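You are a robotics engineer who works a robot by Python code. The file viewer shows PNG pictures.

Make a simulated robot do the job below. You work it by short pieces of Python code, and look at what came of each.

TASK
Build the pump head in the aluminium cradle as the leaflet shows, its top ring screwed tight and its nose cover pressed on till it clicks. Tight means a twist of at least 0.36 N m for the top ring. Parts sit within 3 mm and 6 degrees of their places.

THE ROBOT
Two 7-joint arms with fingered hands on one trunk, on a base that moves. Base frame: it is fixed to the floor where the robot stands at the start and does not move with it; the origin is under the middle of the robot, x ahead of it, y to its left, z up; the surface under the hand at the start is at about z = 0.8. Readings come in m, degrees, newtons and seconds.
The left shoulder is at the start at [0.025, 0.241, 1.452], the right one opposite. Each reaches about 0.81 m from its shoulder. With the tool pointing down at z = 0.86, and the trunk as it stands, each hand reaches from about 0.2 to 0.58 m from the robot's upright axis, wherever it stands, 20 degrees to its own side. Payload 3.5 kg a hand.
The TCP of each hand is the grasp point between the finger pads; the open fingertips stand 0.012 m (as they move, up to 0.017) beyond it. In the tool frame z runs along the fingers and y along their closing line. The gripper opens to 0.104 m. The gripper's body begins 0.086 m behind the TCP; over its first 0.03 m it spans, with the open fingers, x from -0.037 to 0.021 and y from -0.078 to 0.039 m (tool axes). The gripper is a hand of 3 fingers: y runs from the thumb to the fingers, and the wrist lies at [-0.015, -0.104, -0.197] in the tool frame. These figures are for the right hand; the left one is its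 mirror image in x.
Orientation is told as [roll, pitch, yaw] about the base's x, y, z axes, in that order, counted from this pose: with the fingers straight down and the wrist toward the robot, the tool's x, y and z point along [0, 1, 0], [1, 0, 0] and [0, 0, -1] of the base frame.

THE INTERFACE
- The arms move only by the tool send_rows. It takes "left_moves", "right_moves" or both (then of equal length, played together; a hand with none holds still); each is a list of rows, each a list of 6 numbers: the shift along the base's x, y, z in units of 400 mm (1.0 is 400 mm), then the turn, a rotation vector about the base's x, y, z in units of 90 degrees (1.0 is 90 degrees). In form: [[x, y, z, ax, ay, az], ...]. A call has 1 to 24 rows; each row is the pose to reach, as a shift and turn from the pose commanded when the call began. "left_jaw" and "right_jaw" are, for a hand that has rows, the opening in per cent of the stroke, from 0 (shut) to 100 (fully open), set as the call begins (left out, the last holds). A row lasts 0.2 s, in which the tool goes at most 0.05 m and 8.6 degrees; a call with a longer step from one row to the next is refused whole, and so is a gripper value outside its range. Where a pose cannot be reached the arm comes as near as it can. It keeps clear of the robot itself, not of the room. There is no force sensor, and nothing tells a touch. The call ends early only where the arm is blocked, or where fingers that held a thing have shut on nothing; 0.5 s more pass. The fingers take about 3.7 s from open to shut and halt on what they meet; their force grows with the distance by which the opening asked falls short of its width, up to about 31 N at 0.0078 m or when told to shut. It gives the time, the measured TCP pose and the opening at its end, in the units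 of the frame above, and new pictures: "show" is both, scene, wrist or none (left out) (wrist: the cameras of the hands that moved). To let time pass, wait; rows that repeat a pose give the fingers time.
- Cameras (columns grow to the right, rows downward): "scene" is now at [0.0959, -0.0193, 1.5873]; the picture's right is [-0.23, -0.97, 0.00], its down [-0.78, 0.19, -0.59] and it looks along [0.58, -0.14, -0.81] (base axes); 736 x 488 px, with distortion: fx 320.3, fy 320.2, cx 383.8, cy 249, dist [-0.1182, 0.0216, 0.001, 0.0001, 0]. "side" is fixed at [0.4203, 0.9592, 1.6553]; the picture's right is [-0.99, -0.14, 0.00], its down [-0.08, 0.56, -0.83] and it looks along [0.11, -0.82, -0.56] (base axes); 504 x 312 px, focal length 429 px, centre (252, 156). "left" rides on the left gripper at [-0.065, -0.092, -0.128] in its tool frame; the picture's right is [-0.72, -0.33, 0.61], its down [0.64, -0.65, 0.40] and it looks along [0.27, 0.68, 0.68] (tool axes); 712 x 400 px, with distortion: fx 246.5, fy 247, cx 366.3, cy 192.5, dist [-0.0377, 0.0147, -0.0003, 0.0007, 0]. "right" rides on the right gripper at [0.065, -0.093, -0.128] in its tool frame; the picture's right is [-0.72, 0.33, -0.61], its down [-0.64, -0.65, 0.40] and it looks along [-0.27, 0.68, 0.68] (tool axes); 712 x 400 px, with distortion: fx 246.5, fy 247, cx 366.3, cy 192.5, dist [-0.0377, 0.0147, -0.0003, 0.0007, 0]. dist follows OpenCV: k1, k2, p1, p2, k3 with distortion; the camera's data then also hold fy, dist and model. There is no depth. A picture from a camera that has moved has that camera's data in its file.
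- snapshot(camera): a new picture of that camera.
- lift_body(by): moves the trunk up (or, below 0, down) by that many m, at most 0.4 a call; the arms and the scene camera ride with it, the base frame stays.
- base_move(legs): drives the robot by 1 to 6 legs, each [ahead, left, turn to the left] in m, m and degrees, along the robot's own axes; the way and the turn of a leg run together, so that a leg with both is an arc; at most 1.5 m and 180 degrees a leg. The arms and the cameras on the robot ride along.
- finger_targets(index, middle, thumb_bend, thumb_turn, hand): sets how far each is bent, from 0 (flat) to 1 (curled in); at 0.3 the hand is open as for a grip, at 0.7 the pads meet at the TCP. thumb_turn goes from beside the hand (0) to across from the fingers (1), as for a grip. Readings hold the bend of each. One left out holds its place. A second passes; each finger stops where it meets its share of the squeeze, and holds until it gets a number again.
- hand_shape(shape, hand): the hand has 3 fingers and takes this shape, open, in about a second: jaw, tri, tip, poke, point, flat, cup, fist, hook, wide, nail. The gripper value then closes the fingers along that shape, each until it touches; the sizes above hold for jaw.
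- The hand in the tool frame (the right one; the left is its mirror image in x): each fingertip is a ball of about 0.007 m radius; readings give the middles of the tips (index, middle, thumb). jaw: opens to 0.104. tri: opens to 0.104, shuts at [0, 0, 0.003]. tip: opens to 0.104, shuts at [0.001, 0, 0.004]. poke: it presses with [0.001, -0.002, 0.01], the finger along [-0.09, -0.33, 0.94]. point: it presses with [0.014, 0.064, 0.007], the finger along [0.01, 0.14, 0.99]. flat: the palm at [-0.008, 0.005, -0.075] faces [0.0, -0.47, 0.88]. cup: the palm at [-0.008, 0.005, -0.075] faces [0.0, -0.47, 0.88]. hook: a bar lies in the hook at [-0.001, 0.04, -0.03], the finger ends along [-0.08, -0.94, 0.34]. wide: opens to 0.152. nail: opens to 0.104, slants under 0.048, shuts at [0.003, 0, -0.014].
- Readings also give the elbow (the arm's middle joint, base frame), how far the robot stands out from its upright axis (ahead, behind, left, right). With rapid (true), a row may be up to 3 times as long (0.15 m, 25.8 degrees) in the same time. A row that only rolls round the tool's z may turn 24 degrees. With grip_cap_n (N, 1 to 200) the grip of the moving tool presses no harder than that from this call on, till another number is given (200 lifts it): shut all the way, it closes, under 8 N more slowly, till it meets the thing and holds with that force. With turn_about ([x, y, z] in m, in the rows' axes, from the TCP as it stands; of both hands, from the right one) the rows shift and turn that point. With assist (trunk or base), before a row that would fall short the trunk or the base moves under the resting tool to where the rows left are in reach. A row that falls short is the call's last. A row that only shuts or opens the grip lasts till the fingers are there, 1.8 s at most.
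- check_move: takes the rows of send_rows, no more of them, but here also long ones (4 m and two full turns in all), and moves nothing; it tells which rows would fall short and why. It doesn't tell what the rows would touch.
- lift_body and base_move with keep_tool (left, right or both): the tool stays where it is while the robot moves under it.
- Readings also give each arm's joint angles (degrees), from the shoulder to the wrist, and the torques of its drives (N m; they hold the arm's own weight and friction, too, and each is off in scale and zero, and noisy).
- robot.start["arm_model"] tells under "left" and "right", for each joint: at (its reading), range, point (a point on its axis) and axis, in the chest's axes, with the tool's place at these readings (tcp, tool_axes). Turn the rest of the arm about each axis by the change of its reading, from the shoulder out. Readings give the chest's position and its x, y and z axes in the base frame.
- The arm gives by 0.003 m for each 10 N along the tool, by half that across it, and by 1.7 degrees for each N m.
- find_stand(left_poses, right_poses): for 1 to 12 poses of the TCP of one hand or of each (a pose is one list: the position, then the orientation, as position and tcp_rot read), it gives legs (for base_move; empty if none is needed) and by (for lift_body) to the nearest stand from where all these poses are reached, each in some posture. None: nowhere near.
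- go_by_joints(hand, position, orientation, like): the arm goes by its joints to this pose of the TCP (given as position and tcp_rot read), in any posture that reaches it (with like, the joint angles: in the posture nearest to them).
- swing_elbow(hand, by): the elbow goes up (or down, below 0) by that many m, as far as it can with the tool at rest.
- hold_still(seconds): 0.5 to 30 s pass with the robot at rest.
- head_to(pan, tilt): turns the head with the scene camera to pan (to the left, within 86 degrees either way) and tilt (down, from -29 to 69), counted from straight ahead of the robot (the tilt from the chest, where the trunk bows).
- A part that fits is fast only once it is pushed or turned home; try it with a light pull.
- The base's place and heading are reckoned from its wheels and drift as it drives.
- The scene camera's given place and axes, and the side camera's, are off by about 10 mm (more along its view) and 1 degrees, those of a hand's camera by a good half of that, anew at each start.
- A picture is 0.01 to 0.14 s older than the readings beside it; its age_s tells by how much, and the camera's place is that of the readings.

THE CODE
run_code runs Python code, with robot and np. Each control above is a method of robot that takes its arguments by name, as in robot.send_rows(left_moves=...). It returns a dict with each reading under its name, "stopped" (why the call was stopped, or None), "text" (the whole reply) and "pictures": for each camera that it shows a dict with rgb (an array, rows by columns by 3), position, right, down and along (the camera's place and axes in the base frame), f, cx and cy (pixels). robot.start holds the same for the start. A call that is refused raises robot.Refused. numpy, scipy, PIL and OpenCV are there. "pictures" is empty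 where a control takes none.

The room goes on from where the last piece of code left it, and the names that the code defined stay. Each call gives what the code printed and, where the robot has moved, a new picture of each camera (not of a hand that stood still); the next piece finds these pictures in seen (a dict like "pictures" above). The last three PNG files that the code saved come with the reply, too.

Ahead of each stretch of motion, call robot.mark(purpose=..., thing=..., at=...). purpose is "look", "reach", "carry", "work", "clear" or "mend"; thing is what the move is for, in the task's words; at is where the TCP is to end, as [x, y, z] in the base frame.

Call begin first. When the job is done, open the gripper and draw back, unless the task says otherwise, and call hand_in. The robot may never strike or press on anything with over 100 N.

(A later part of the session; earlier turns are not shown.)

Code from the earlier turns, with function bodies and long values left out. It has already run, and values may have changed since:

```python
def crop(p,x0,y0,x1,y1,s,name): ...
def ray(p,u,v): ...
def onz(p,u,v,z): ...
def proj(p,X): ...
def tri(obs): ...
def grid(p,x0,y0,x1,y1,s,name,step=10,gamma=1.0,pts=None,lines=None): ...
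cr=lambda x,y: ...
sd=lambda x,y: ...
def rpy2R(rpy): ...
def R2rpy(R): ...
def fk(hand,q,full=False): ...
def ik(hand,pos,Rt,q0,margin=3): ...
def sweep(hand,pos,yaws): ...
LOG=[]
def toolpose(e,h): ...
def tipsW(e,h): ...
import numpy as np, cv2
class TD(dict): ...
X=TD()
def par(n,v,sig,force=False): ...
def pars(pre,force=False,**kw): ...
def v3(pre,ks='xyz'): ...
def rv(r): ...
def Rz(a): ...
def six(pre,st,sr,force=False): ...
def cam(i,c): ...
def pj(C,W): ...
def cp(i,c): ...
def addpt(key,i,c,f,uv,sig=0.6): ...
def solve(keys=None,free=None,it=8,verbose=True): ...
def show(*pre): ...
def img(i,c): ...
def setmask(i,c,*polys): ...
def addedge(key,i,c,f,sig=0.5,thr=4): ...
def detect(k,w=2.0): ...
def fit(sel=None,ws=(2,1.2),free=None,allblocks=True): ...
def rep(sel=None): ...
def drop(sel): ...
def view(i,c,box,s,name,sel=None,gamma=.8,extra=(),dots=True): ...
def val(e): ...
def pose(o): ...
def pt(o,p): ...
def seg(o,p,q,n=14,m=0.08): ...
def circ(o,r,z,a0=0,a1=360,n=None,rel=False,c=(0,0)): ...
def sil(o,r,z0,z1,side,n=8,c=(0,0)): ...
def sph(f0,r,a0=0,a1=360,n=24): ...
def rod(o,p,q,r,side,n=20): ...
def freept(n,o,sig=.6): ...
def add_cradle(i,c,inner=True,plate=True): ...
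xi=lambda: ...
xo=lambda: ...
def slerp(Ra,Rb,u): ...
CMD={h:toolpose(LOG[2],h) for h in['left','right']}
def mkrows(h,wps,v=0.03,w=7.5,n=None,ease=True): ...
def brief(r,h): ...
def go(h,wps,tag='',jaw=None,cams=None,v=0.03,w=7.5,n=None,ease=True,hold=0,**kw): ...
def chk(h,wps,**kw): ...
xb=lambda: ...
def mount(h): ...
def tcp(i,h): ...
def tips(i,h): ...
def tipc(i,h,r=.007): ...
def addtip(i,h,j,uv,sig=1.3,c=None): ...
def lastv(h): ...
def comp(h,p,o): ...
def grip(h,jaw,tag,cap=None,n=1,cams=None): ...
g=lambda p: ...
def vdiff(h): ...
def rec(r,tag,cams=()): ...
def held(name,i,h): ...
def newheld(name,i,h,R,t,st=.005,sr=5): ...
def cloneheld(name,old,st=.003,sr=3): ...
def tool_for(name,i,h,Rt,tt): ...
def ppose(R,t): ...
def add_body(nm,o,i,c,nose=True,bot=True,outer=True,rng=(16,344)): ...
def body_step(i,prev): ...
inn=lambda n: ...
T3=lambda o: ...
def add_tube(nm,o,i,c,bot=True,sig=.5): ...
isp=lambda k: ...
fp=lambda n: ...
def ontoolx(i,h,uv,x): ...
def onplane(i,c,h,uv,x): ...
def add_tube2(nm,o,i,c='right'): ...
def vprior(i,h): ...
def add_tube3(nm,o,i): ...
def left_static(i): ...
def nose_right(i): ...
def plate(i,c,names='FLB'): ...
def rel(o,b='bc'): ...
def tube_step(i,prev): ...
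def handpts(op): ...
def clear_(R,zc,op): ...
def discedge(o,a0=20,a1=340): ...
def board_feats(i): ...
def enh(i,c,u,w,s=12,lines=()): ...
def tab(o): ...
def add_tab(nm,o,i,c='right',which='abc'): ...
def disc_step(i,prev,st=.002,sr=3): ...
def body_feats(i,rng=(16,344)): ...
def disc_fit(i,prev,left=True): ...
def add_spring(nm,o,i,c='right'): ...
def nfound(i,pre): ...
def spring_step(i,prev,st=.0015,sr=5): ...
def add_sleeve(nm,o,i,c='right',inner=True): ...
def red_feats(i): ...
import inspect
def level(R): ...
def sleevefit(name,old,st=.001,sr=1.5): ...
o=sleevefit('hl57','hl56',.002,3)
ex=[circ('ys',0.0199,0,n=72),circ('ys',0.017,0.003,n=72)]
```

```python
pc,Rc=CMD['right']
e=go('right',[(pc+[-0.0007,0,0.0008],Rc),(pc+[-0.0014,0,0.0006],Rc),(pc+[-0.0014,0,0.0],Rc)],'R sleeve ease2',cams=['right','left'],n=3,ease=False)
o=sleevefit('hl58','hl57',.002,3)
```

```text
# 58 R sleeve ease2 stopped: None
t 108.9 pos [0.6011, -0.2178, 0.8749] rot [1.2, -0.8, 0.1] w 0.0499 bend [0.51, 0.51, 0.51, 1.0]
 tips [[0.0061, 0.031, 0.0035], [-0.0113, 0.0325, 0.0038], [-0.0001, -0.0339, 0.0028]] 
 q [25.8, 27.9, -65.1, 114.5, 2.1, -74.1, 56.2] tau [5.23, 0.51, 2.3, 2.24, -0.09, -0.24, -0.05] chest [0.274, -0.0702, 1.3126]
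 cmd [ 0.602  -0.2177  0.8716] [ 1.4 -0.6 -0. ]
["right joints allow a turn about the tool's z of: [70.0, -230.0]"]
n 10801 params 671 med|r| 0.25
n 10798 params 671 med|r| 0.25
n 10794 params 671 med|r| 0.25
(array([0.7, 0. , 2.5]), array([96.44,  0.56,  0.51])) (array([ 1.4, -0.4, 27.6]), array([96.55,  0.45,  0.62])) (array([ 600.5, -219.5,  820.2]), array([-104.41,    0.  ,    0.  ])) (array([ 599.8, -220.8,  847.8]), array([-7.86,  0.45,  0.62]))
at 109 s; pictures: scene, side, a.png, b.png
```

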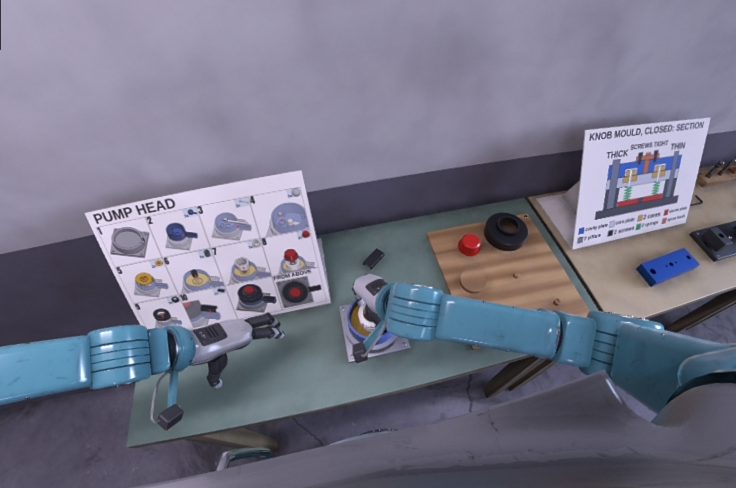

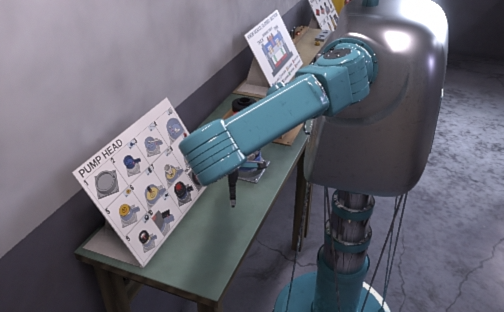

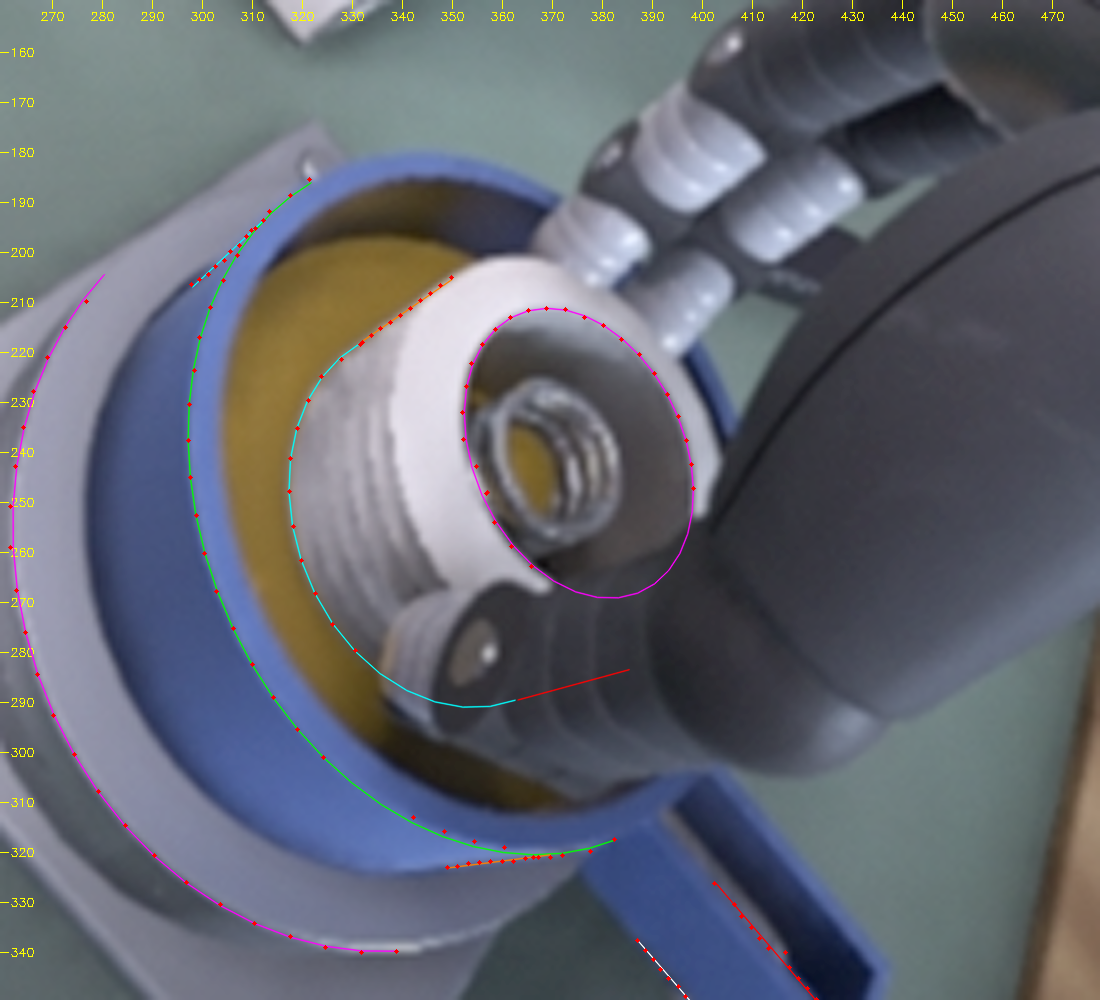

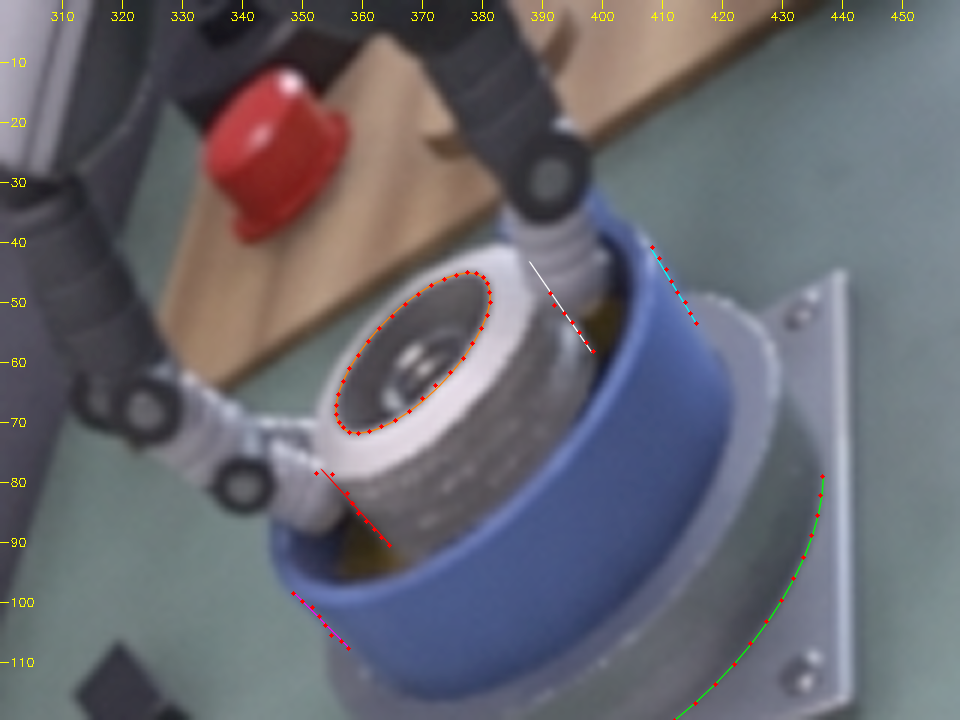

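```python
print({k:round(float(v)*1000,2) for k,v in X.items() if k.split('.')[0] in ('sp','P','bd','Sp','SP','Y','B','cr','S','sl','ys','re','ri','R','Rg','G')})
print(sorted(set(k.split('.')[0] for k in X)))
from PIL import Image
ims=[]
for k in range(0,59):
    for c in ('left','right'):
        if c in LOG[k]['pictures']: ims.append((k,c))
print(ims)
import cv2
def sheet(lst,name,cols=5,s=0.45):
    T=[]
    for k,c in lst:
        a=cv2.resize(np.array(LOG[k]['pictures'][c]['rgb'],np.uint8),None,fx=s,fy=s,interpolation=cv2.INTER_AREA).copy()
        cv2.putText(a,f'{k}{c[0]}',(3,16),0,0.6,(255,255,0),2);T.append(a)
    while len(T)%cols: T.append(T[0]*0)
    Image.fromarray(np.vstack([np.hstack(T[r:r+cols]) for r in range(0,len(T),cols)])).save(name)
sheet([x for x in ims if x[1]=='left'][:15],'a.png')
sheet([x for x in ims if x[1]=='right'][::2],'b.png')
```

```text
{'cr.x': 600.87, 'cr.y': -219.03, 'cr.c': -1828.54, 'cr.w': 63.37, 'cr.hp': 8.48, 'cr.h': 32.21, 'cr.hf': 20.7, 'cr.ri': 50.39, 'cr.ro': 59.67, 'cr.nw': 10.47, 'cr.s': 54.82, 'cr.hs': 9.08, 'B.ro': 49.59, 'B.ri': 45.56, 'B.h': 44.03, 'B.L': 110.5, 'B.nw': 9.21, 'B.nh': 23.97, 'B.sw': 9.07, 'B.ni': 6.61, 'B.hf': 2.47, 'B.hs': 8.47, 'B.bx': -25.53, 'B.bro': 10.2, 'B.bri': 7.3, 'B.cro': 12.5, 'B.cri': 10.06, 'B.hc': 7.54, 'B.hx': 91.58, 'B.Li': 106.0, 'B.pr': 39.59, 'B.ph': 21.34, 'B.cx': -0.08, 'bd.z': 810.54, 'Y.r': 44.83, 'Y.pr': 7.77, 'Y.ph': 15.61, 'Y.rr': 15.0, 'Y.rh': 3.0, 'sl.x': 545.19, 'sl.y': -615.27, 'S.ri': 20.01, 'S.ro': 28.69, 'S.h': 29.51, 're.x': 672.64, 're.y': -527.09, 'ri.x': 660.09, 'ri.y': -635.47, 'G.ro': 54.11, 'G.h': 24.92, 'G.rc': 28.0, 'G.ri': 23.0, 'G.hc': 39.0, 'Y.t': 2.85, 'Y.tw': 7.97, 'Y.th': 18.13, 'Y.tr': 48.67, 'Y.ti': 45.0, 'ys.x': 599.97, 'ys.y': -220.07, 'ys.z': 845.37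, 'ys.c': -1820.47, 'ys.a': 1.67, 'ys.b': -2.26, 'sp.x': 536.41, 'sp.y': -542.86, 'P.ro': 10.86, 'P.ri': 9.0, 'P.h': 25.84}
['A', 'B', 'E', 'G', 'P', 'S', 'T', 'U', 'Y', 'b0', 'b1', 'bBL', 'bFL', 'ba', 'bc', 'bd', 'cr', 'cv1', 'cv2', 'hb10', 'hb11', 'hb8', 'hb9', 'hl53', 'hl54', 'hl55', 'hl56', 'hl57', 'hl58', 'hs45', 'hs46', 'hs47', 'ht17', 'ht18', 'ht19', 'ht20', 'ht21', 'hy35', 'hy36', 'hy37', 'hy38', 'hy39', 'hy40', 'lBL', 'lBR', 'lTL', 'lTR', 'mleft', 'mright', 'mscene', 'mside', 'peg', 're', 'ri', 's0', 'sl', 'sp', 'tab1', 'tab2', 'ts', 'tu', 'v0left', 'v0right', 'v0scene', 'v10left', 'v11left', 'v13left', 'v13scene', 'v14left', 'v14right', 'v15right', 'v17right', 'v18left', 'v18right', 'v19left', 'v19right', 'v19scene', 'v1left', 'v1right', 'v1scene', 'v20left', 'v20right', 'v21left', 'v21right', 'v23right', 'v24left', 'v24right', 'v25left', 'v25right', 'v25scene', 'v26right', 'v26scene', 'v27right', 'v27scene', 'v28right', 'v28scene', 'v29left', 'v29right', 'v2left', 'v2right', 'v2scene', 'v30right', 'v31right', 'v32right', 'v33left', 'v33right', 'v34right', 'v35right', 'v36right', 'v36scene', 'v37left', 'v37right', 'v38left', 'v38right', 'v39left', 'v39right', 'v3left', 'v3scene', 'v40left', 'v40right', 'v42left', 'v42right', 'v43left', 'v43right', 'v43scene', 'v44right', 'v45right', 'v46left', 'v46right', 'v47left', 'v47right', 'v4left', 'v50left', 'v50right', 'v51left', 'v51right', 'v51scene', 'v52right', 'v53right', 'v53scene', 'v54left', 'v54right', 'v54scene', 'v55left', 'v55right', 'v56left', 'v56right', 'v57left', 'v57right', 'v58left', 'v58right', 'v5left', 'v5scene', 'v6left', 'v7left', 'v8left', 'v9left', 'ye', 'ys']
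[(0, 'left'), (0, 'right'), (1, 'left'), (1, 'right'), (2, 'left'), (2, 'right'), (3, 'left'), (4, 'left'), (5, 'left'), (6, 'left'), (7, 'left'), (8, 'left'), (9, 'left'), (10, 'left'), (11, 'left'), (13, 'left'), (14, 'left'), (14, 'right'), (15, 'right'), (17, 'right'), (18, 'left'), (18, 'right'), (19, 'left'), (19, 'right'), (20, 'left'), (20, 'right'), (21, 'left'), (21, 'right'), (23, 'right'), (24, 'left'), (24, 'right'), (25, 'left'), (25, 'right'), (26, 'right'), (27, 'right'), (28, 'right'), (29, 'left'), (29, 'right'), (30, 'right'), (31, 'right'), (32, 'right'), (33, 'left'), (33, 'right'), (34, 'right'), (35, 'right'), (36, 'right'), (37, 'left'), (37, 'right'), (38, 'left'), (38, 'right'), (39, 'left'), (39, 'right'), (40, 'left'), (40, 'right'), (42, 'left'), (42, 'right'), (43, 'left'), (43, 'right'), (44, 'right'), (45, 'right'), (46, 'left'), (46, 'right'), (47, 'left'), (47, 'right'), (50, 'left'), (50, 'right'), (51, 'left'), (51, 'right'), (52, 'right'), (53, 'right'), (54, 'left'), (54, 'right'), (55, 'left'), (55, 'right'), (56, 'left'), (56, 'right'), (57, 'left'), (57, 'right'), (58, 'left'), (58, 'right')]
at 109 s; pictures: a.png, b.png
```

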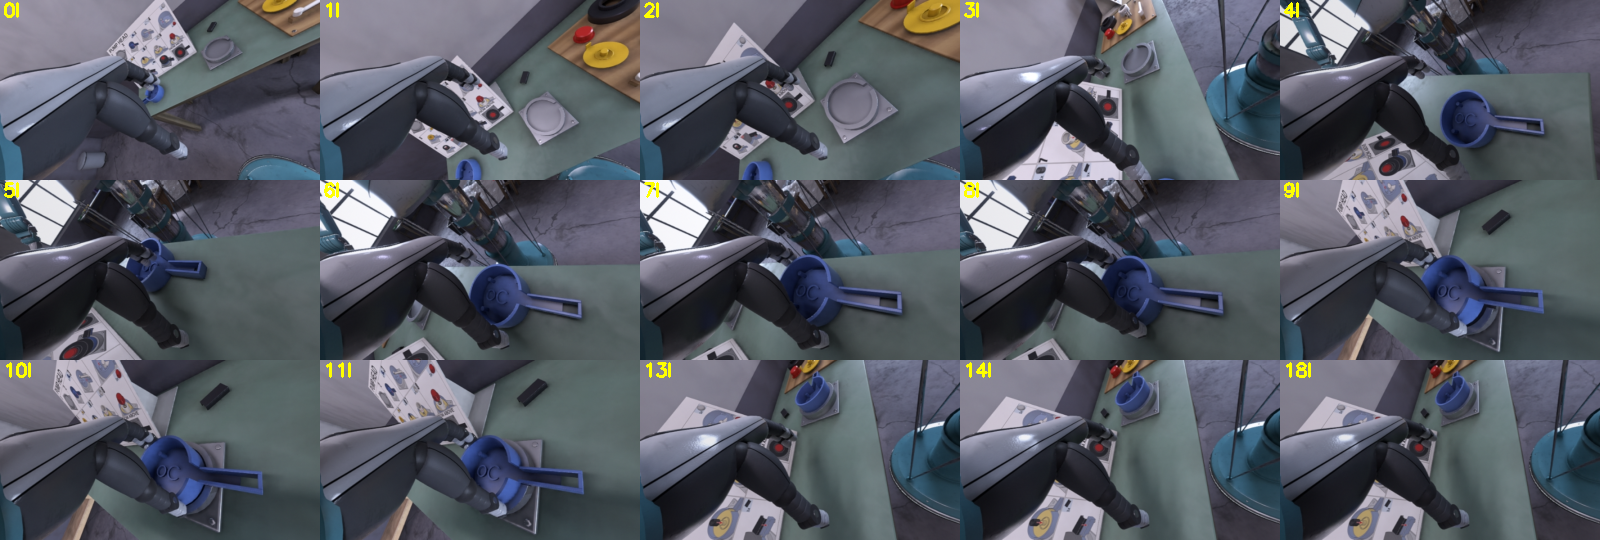

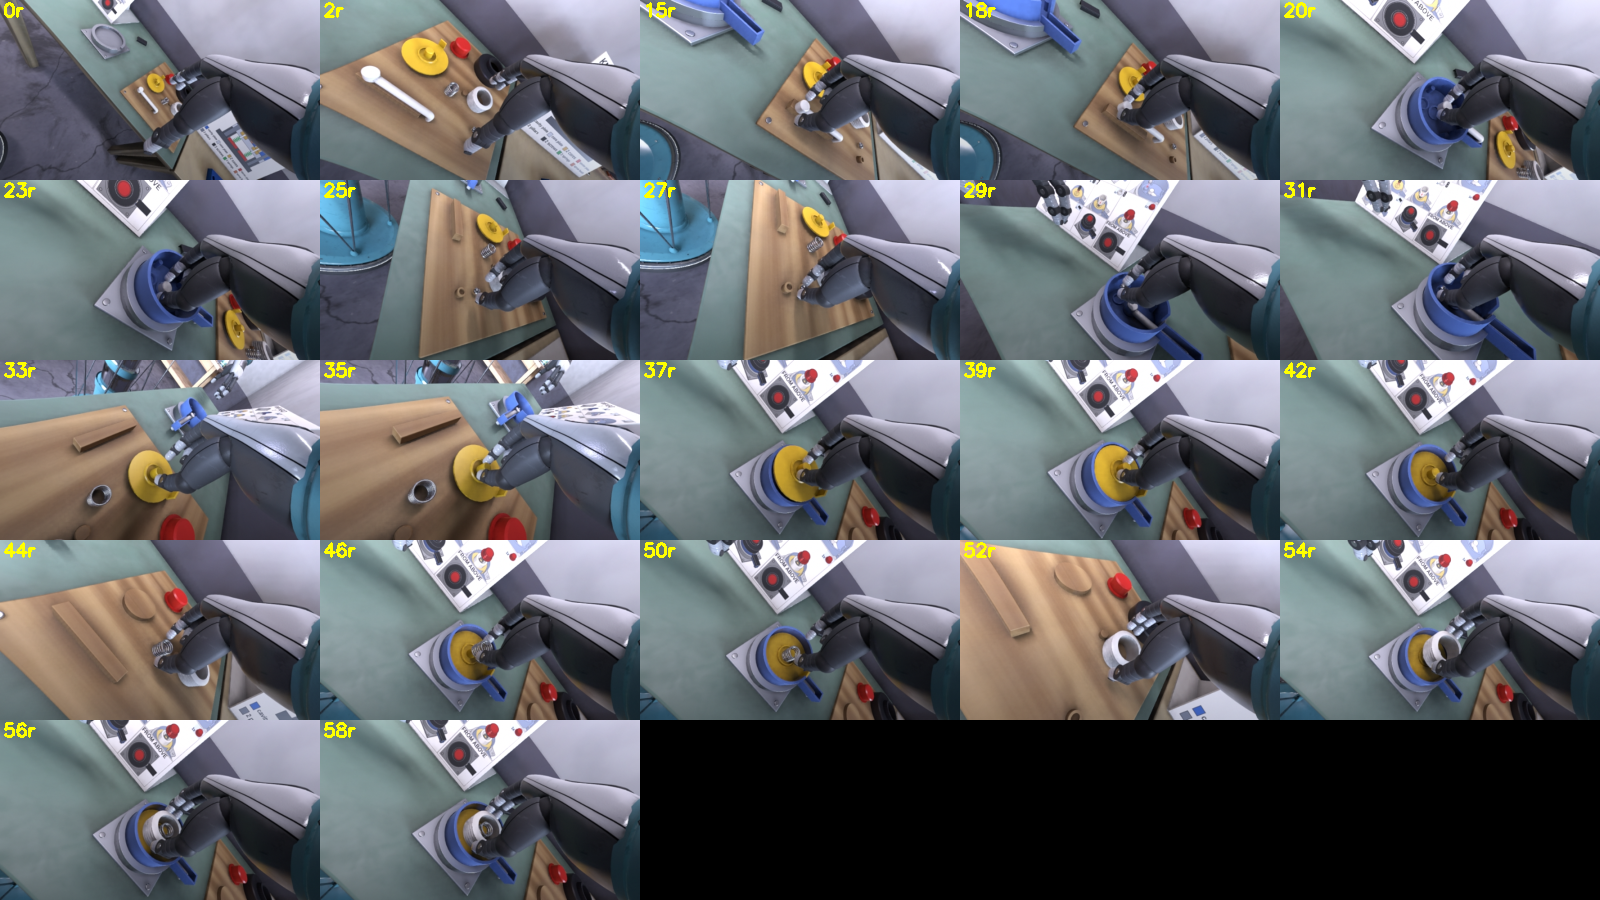

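```python
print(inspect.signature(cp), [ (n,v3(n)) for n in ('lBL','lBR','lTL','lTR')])
BLc,BRc,TLc,TRc=[v3(n) for n in ('lBL','lBR','lTL','lTR')]
def rect(i,c,u0,u1,v0,v1,W_=900):
    w=np.linalg.norm(BRc-BLc)*(u1-u0);h=np.linalg.norm(TRc-BRc)*(v1-v0);H_=int(W_*h/w)
    U,V=np.meshgrid(np.linspace(u0,u1,W_),np.linspace(v0,v1,H_))
    Pp=(TLc*(1-U[...,None])+TRc*U[...,None])*(1-V[...,None])+(BLc*(1-U[...,None])+BRc*U[...,None])*V[...,None]
    uv=cp(i,c,Pp.reshape(-1,3)).reshape(H_,W_,2).astype(np.float32)
    return cv2.remap(np.array(LOG[i]['pictures'][c]['rgb'],np.uint8),uv[...,0],uv[...,1],cv2.INTER_CUBIC)
A_=[rect(k,c,0.48,1.0,0.38,0.72,700) for k,c in [(54,'right'),(50,'right'),(29,'right'),(10,'left'),(9,'left'),(53,'scene')]]
Image.fromarray(np.vstack([np.hstack(A_[r:r+2]) for r in (0,2,4)])).save('a.png')
```

```text
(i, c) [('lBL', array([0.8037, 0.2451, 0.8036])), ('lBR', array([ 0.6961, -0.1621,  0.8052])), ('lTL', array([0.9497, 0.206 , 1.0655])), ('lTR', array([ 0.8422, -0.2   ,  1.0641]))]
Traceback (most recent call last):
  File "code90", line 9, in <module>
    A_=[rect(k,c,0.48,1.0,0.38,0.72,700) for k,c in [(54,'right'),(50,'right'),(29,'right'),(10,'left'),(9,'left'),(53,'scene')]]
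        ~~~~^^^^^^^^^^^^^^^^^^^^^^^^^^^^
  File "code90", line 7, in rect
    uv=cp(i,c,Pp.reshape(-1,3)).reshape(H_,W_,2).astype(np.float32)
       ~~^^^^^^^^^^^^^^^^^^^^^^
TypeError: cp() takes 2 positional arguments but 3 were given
at 109 s; pictures: none, as the robot has not moved
```

```python
def rect(i,c,u0,u1,v0,v1,W_=900):
    w=np.linalg.norm(BRc-BLc)*(u1-u0);h=np.linalg.norm(TRc-BRc)*(v1-v0);H_=int(W_*h/w)
    U,V=np.meshgrid(np.linspace(u0,u1,W_),np.linspace(v0,v1,H_))
    Pp=(TLc*(1-U[...,None])+TRc*U[...,None])*(1-V[...,None])+(BLc*(1-U[...,None])+BRc*U[...,None])*V[...,None]
    uv=np.array(pj(cam(i,c),Pp.reshape(-1,3))).reshape(H_,W_,2).astype(np.float32)
    return cv2.remap(np.array(LOG[i]['pictures'][c]['rgb'],np.uint8),uv[...,0],uv[...,1],cv2.INTER_CUBIC)
A_=[rect(k,c,0.48,1.0,0.38,0.72,700) for k,c in [(54,'right'),(50,'right'),(29,'right'),(10,'left'),(9,'left'),(53,'scene')]]
Image.fromarray(np.vstack([np.hstack(A_[r:r+2]) for r in (0,2,4)])).save('a.png')
```

```text
at 109 s; pictures: a.png
```

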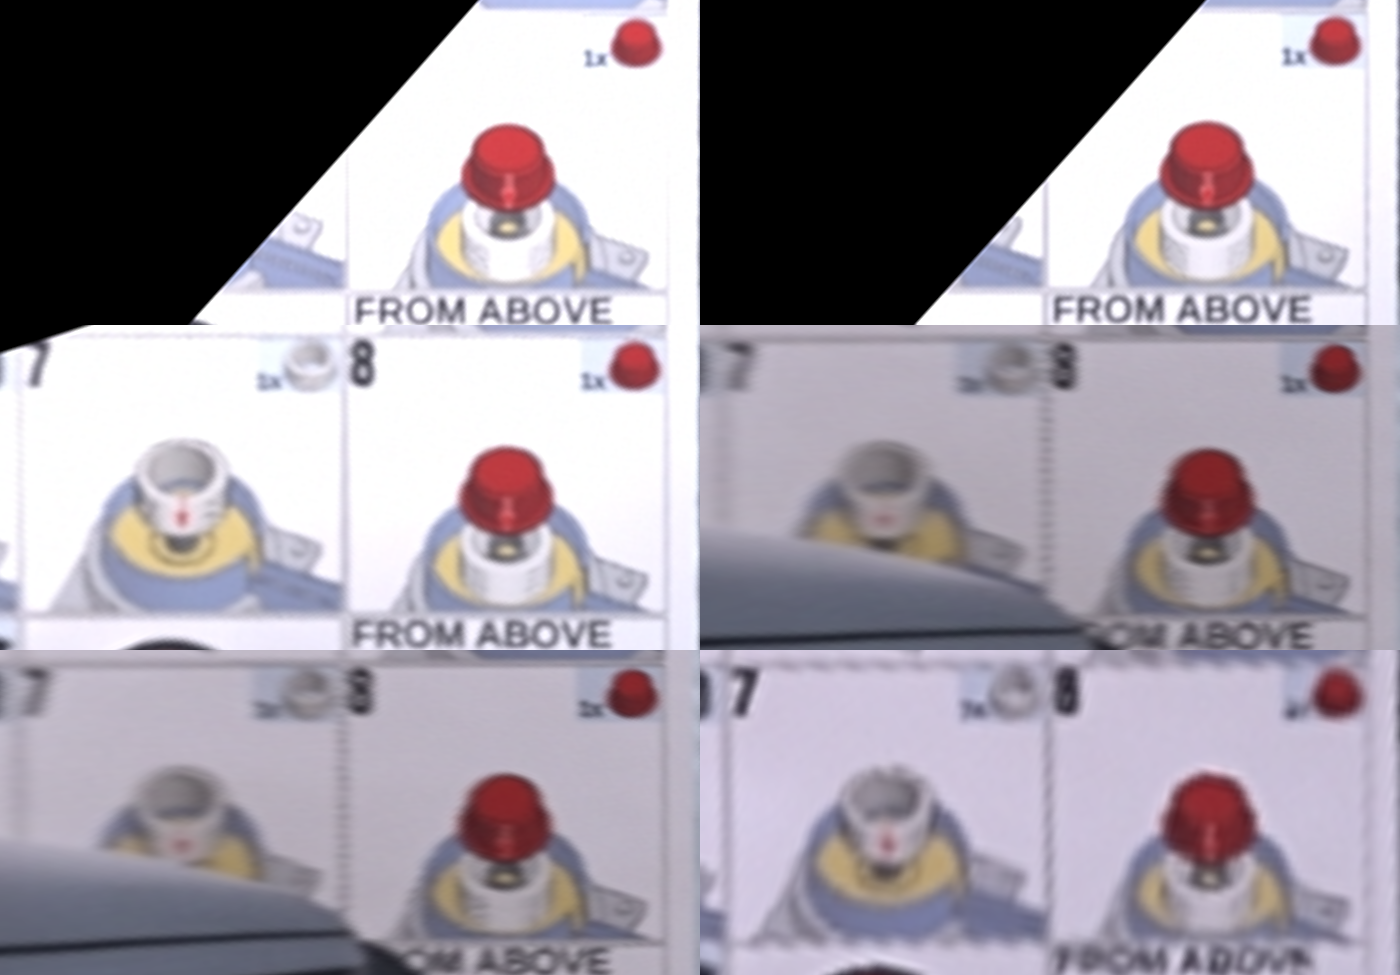

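```python
def stack(lst,box,W_=900,sharp=True):
    ref=None;acc=[]
    for k,c in lst:
        a=rect(k,c,*box,W_)
        if (a.sum(2)==0).mean()>0.01: continue
        g_=cv2.cvtColor(a,cv2.COLOR_RGB2GRAY).astype(np.float32)
        if ref is None: ref=g_;acc.append(a.astype(np.float32));continue
        M=np.eye(2,3,dtype=np.float32)
        try: cc,M=cv2.findTransformECC(ref,g_,M,cv2.MOTION_AFFINE,(3,80,1e-6),None,5)
        except Exception as ee: continue
        if cc<0.9: continue
        acc.append(cv2.warpAffine(a,M,(a.shape[1],a.shape[0]),flags=cv2.INTER_CUBIC|cv2.WARP_INVERSE_MAP,borderMode=cv2.BORDER_REPLICATE).astype(np.float32))
    print(len(acc),'stacked')
    return np.mean(acc,0)
def rl(m,s,n=25):
    u=m.copy()+1;m=m+1
    for _ in range(n): u=u*cv2.GaussianBlur(m/cv2.GaussianBlur(u,(0,0),s),(0,0),s)
    return np.clip(u-1,0,255)
box8=(0.76,0.97,0.49,0.70)
m1=stack([(k,'right') for k in (54,55,56,57,58,50,47,46,42,40,39,38,37,29,30,31,32)],box8,800)
m2=stack([(k,'left') for k in (10,9,11,1,2,3)]+[(k,'scene') for k in range(13,55) if 'scene' in LOG[k]['pictures']],box8,800)
Image.fromarray(np.hstack([rl(m1,7),rl(m2,9)]).astype(np.uint8)).save('a.png')
```

```text
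7 stacked
27 stacked
at 109 s; pictures: a.png
```

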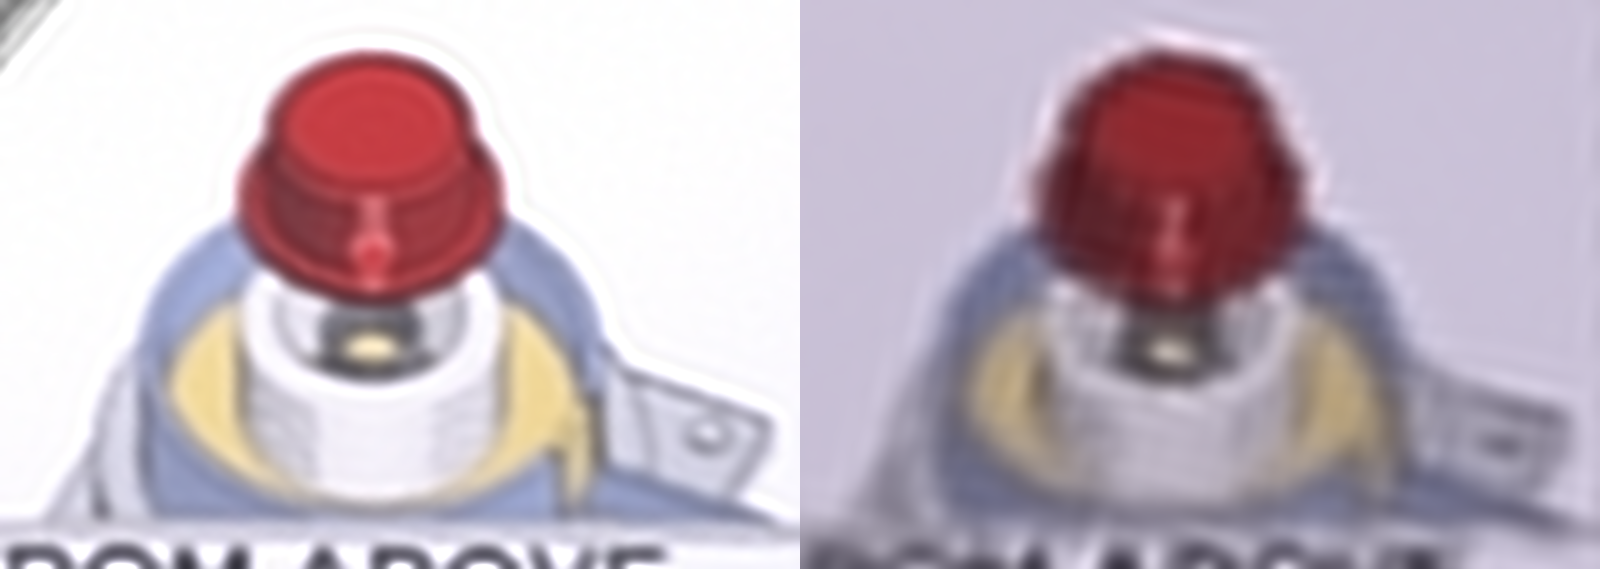

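```python
pc,Rc=CMD['right']
robot.mark(purpose='work',thing='white sleeve',at=[0.602,-0.216,0.872])
e=go('right',[(pc+[0.0,0.0017,0.0002],Rc)],'R sleeve ease3',cams=['right','left'],n=4,ease=False)
o=sleevefit('hl59','hl58',.002,3)
```

```text
# 59 R sleeve ease3 stopped: None
t 110.1 pos [0.6014, -0.2169, 0.8744] rot [1.1, -0.8, 0.0] w 0.0502 bend [0.51, 0.5, 0.51, 1.0]
 tips [[0.0061, 0.031, 0.0035], [-0.0113, 0.0325, 0.0038], [-0.0007, -0.0341, 0.0037]] 
 q [25.8, 27.7, -65.1, 114.4, 2.0, -74.2, 56.2] tau [5.44, 0.41, 2.42, 2.98, 0.0, -0.06, -0.12] chest [0.274, -0.0703, 1.3126]
 cmd [ 0.602  -0.216   0.8718] [ 1.4 -0.6 -0. ]
["right joints allow a turn about the tool's z of: [70.0, -230.0]"]
n 11049 params 689 med|r| 0.25
n 11042 params 689 med|r| 0.25
n 11041 params 689 med|r| 0.24
(array([0.5, 0. , 2.5]), array([96.33,  0.57,  0.39])) (array([ 1.2, -0.4, 27.6]), array([96.44,  0.45,  0.5 ])) (array([ 600.5, -219.5,  820.2]), array([-104.42,    0.  ,    0.  ])) (array([ 599.9, -220.6,  847.9]), array([-7.98,  0.45,  0.5 ]))
at 110 s; pictures: scene, side, a.png, b.png
```

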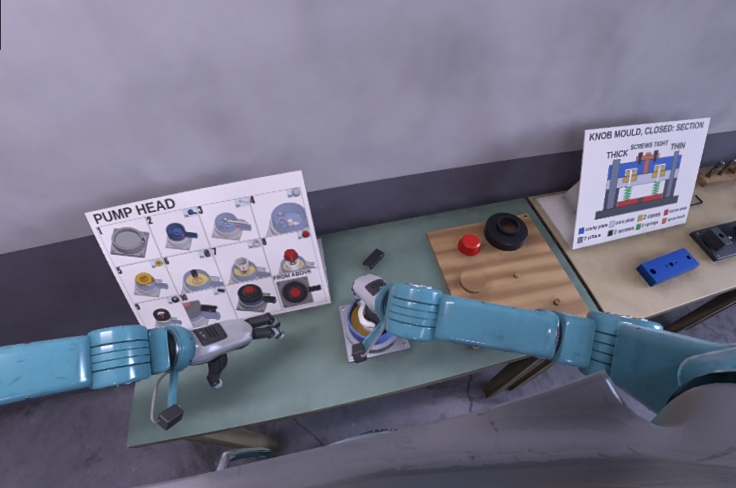

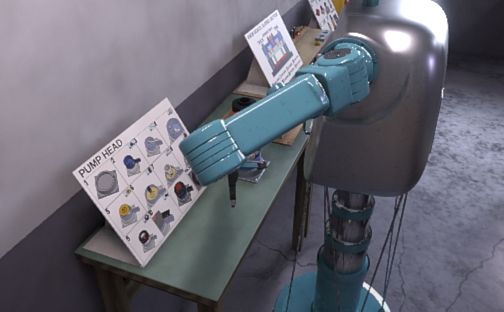

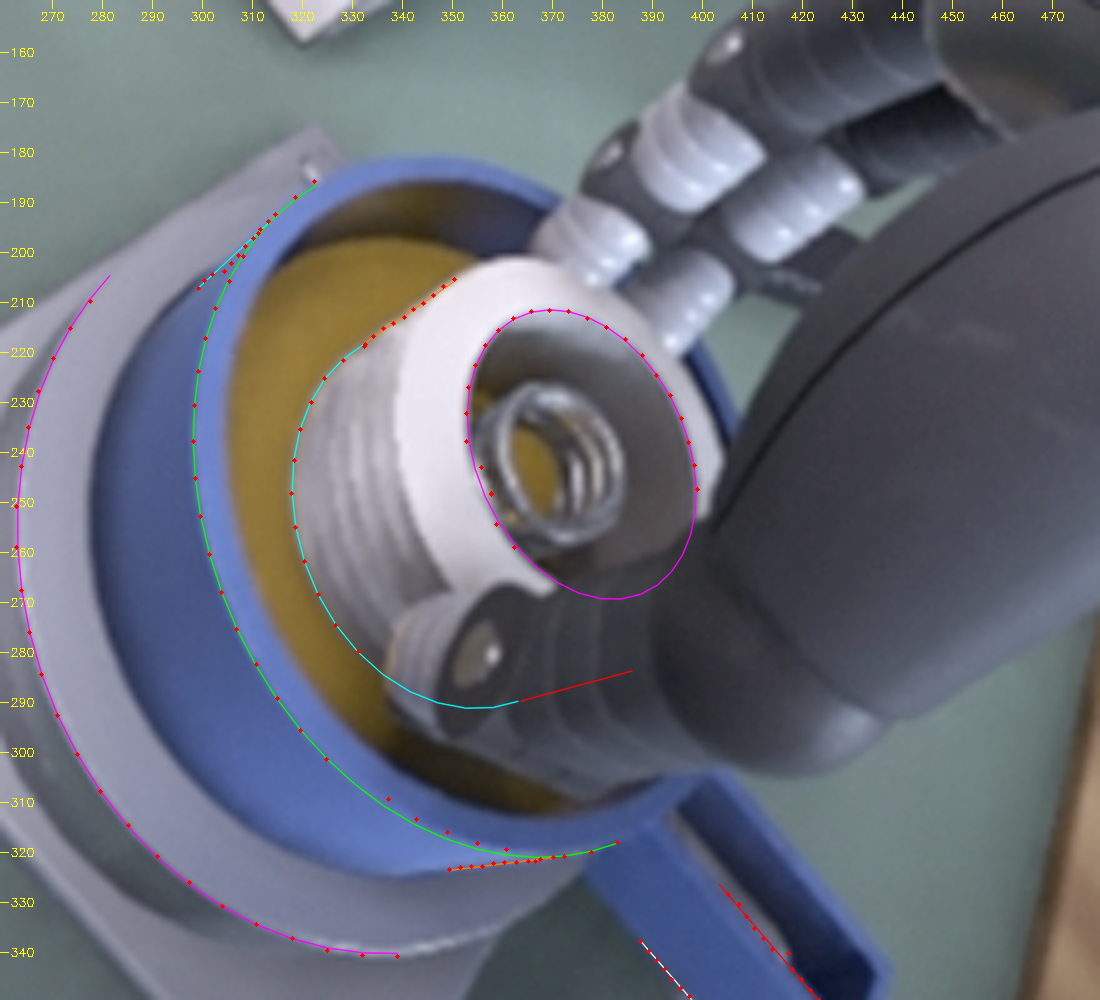

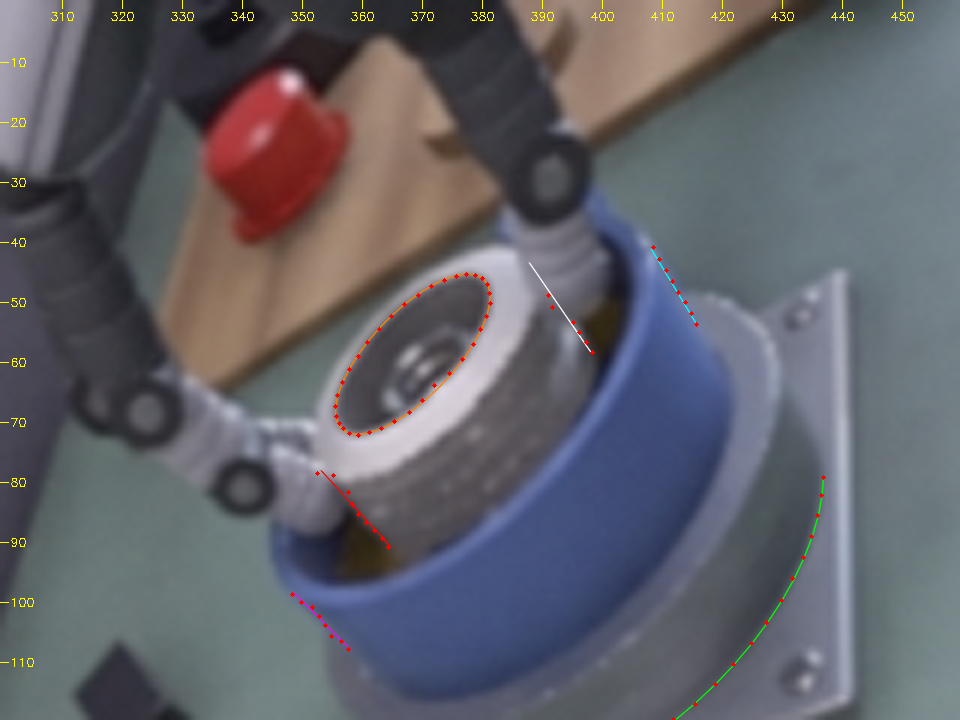

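```python
pc,Rc=CMD['right']
e=go('right',[(pc+[0.0,0.0015,0.0],Rc)],'R sleeve ease4',cams=['right','left'],n=3,ease=False)
o=sleevefit('hl60','hl59',.002,3)
```

```text
# 60 R sleeve ease4 stopped: None
t 111.2 pos [0.6019, -0.2152, 0.8737] rot [1.1, -0.8, 0.1] w 0.0502 bend [0.51, 0.5, 0.51, 1.0]
 tips [[0.0061, 0.031, 0.0035], [-0.0107, 0.033, 0.0045], [-0.0007, -0.0341, 0.0037]] 
 q [25.8, 27.5, -65.2, 114.4, 1.8, -74.4, 56.2] tau [5.73, -0.2, 2.36, 2.53, 0.29, 0.11, -0.09] chest [0.2741, -0.0704, 1.3126]
 cmd [ 0.602  -0.2145  0.8718] [ 1.4 -0.6 -0. ]
["right joints allow a turn about the tool's z of: [70.0, -230.0]"]
n 11295 params 707 med|r| 0.24
n 11290 params 707 med|r| 0.24
n 11288 params 707 med|r| 0.25
(array([-0.5, -0.2,  2.4]), array([96.41,  0.1 ,  0.27])) (array([ 0.2, -0.6, 27.6]), array([96.52, -0.02,  0.39])) (array([ 600.5, -219.5,  820.2]), array([-104.42,    0.  ,    0.  ])) (array([ 599.9, -219.5,  847.7]), array([-7.9 , -0.02,  0.39]))
at 111 s; pictures: scene, side, a.png, b.png
```

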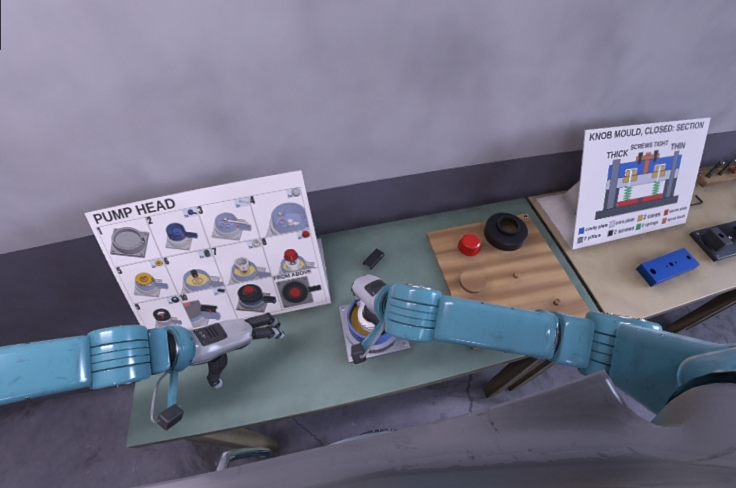

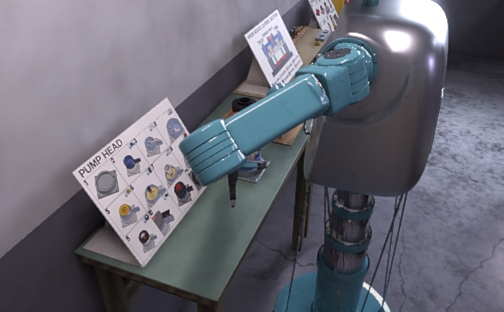

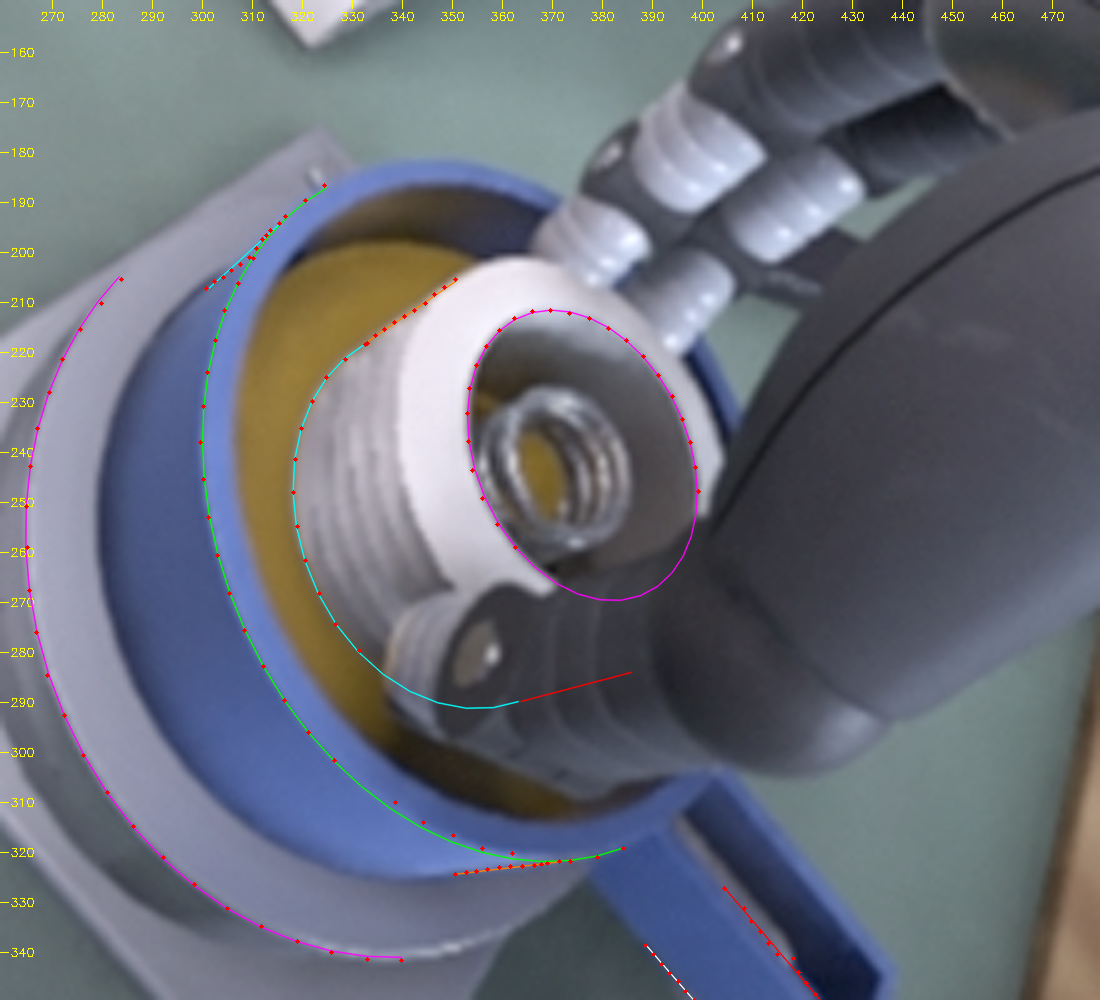

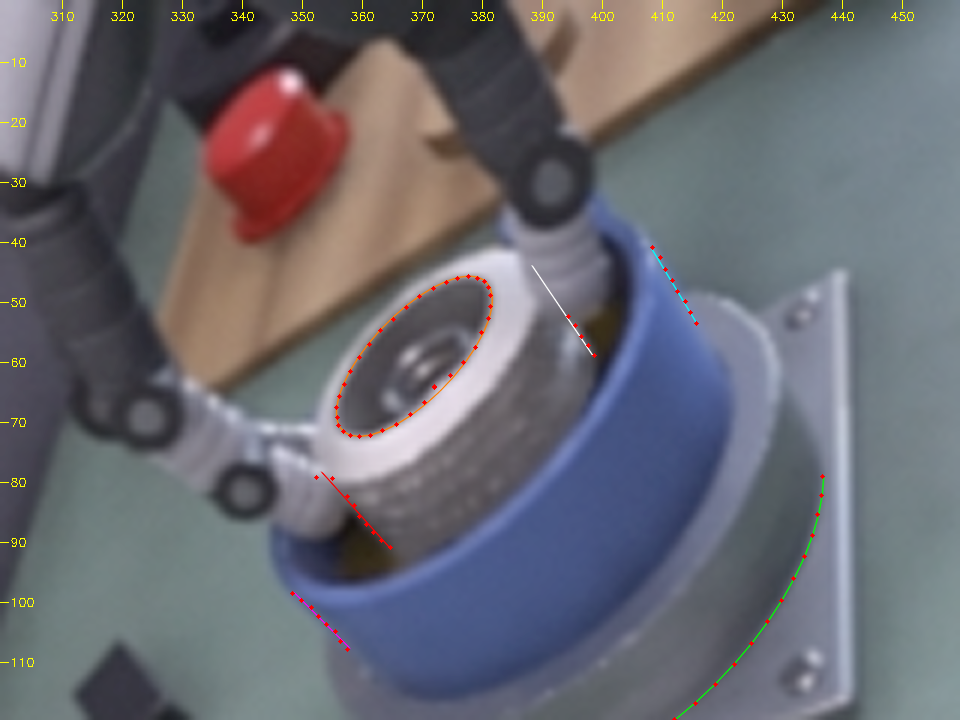

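```python
o54=held('hl54',54,'right')
view(54,'right',(335,200,410,275),13,'a.png',sel=lambda k:False,extra=[circ(o54,'S.ri',0,n=72),circ(o54,'S.ri',-0.0025,n=72),circ(o54,'S.ri','S.h',n=72)])
view(52,'right',(305,190,410,295),10,'b.png',sel=lambda k:False,extra=[circ('sl','S.ri',0,n=72),circ('sl','S.ri',-0.0025,n=72),circ('sl','S.ri','S.h',n=72),circ('sl','S.ro',0,n=72)])
view(54,'left',(328,10,398,85),13,'c.png',sel=lambda k:False)
```

```text
at 111 s; pictures: a.png, b.png, c.png
```

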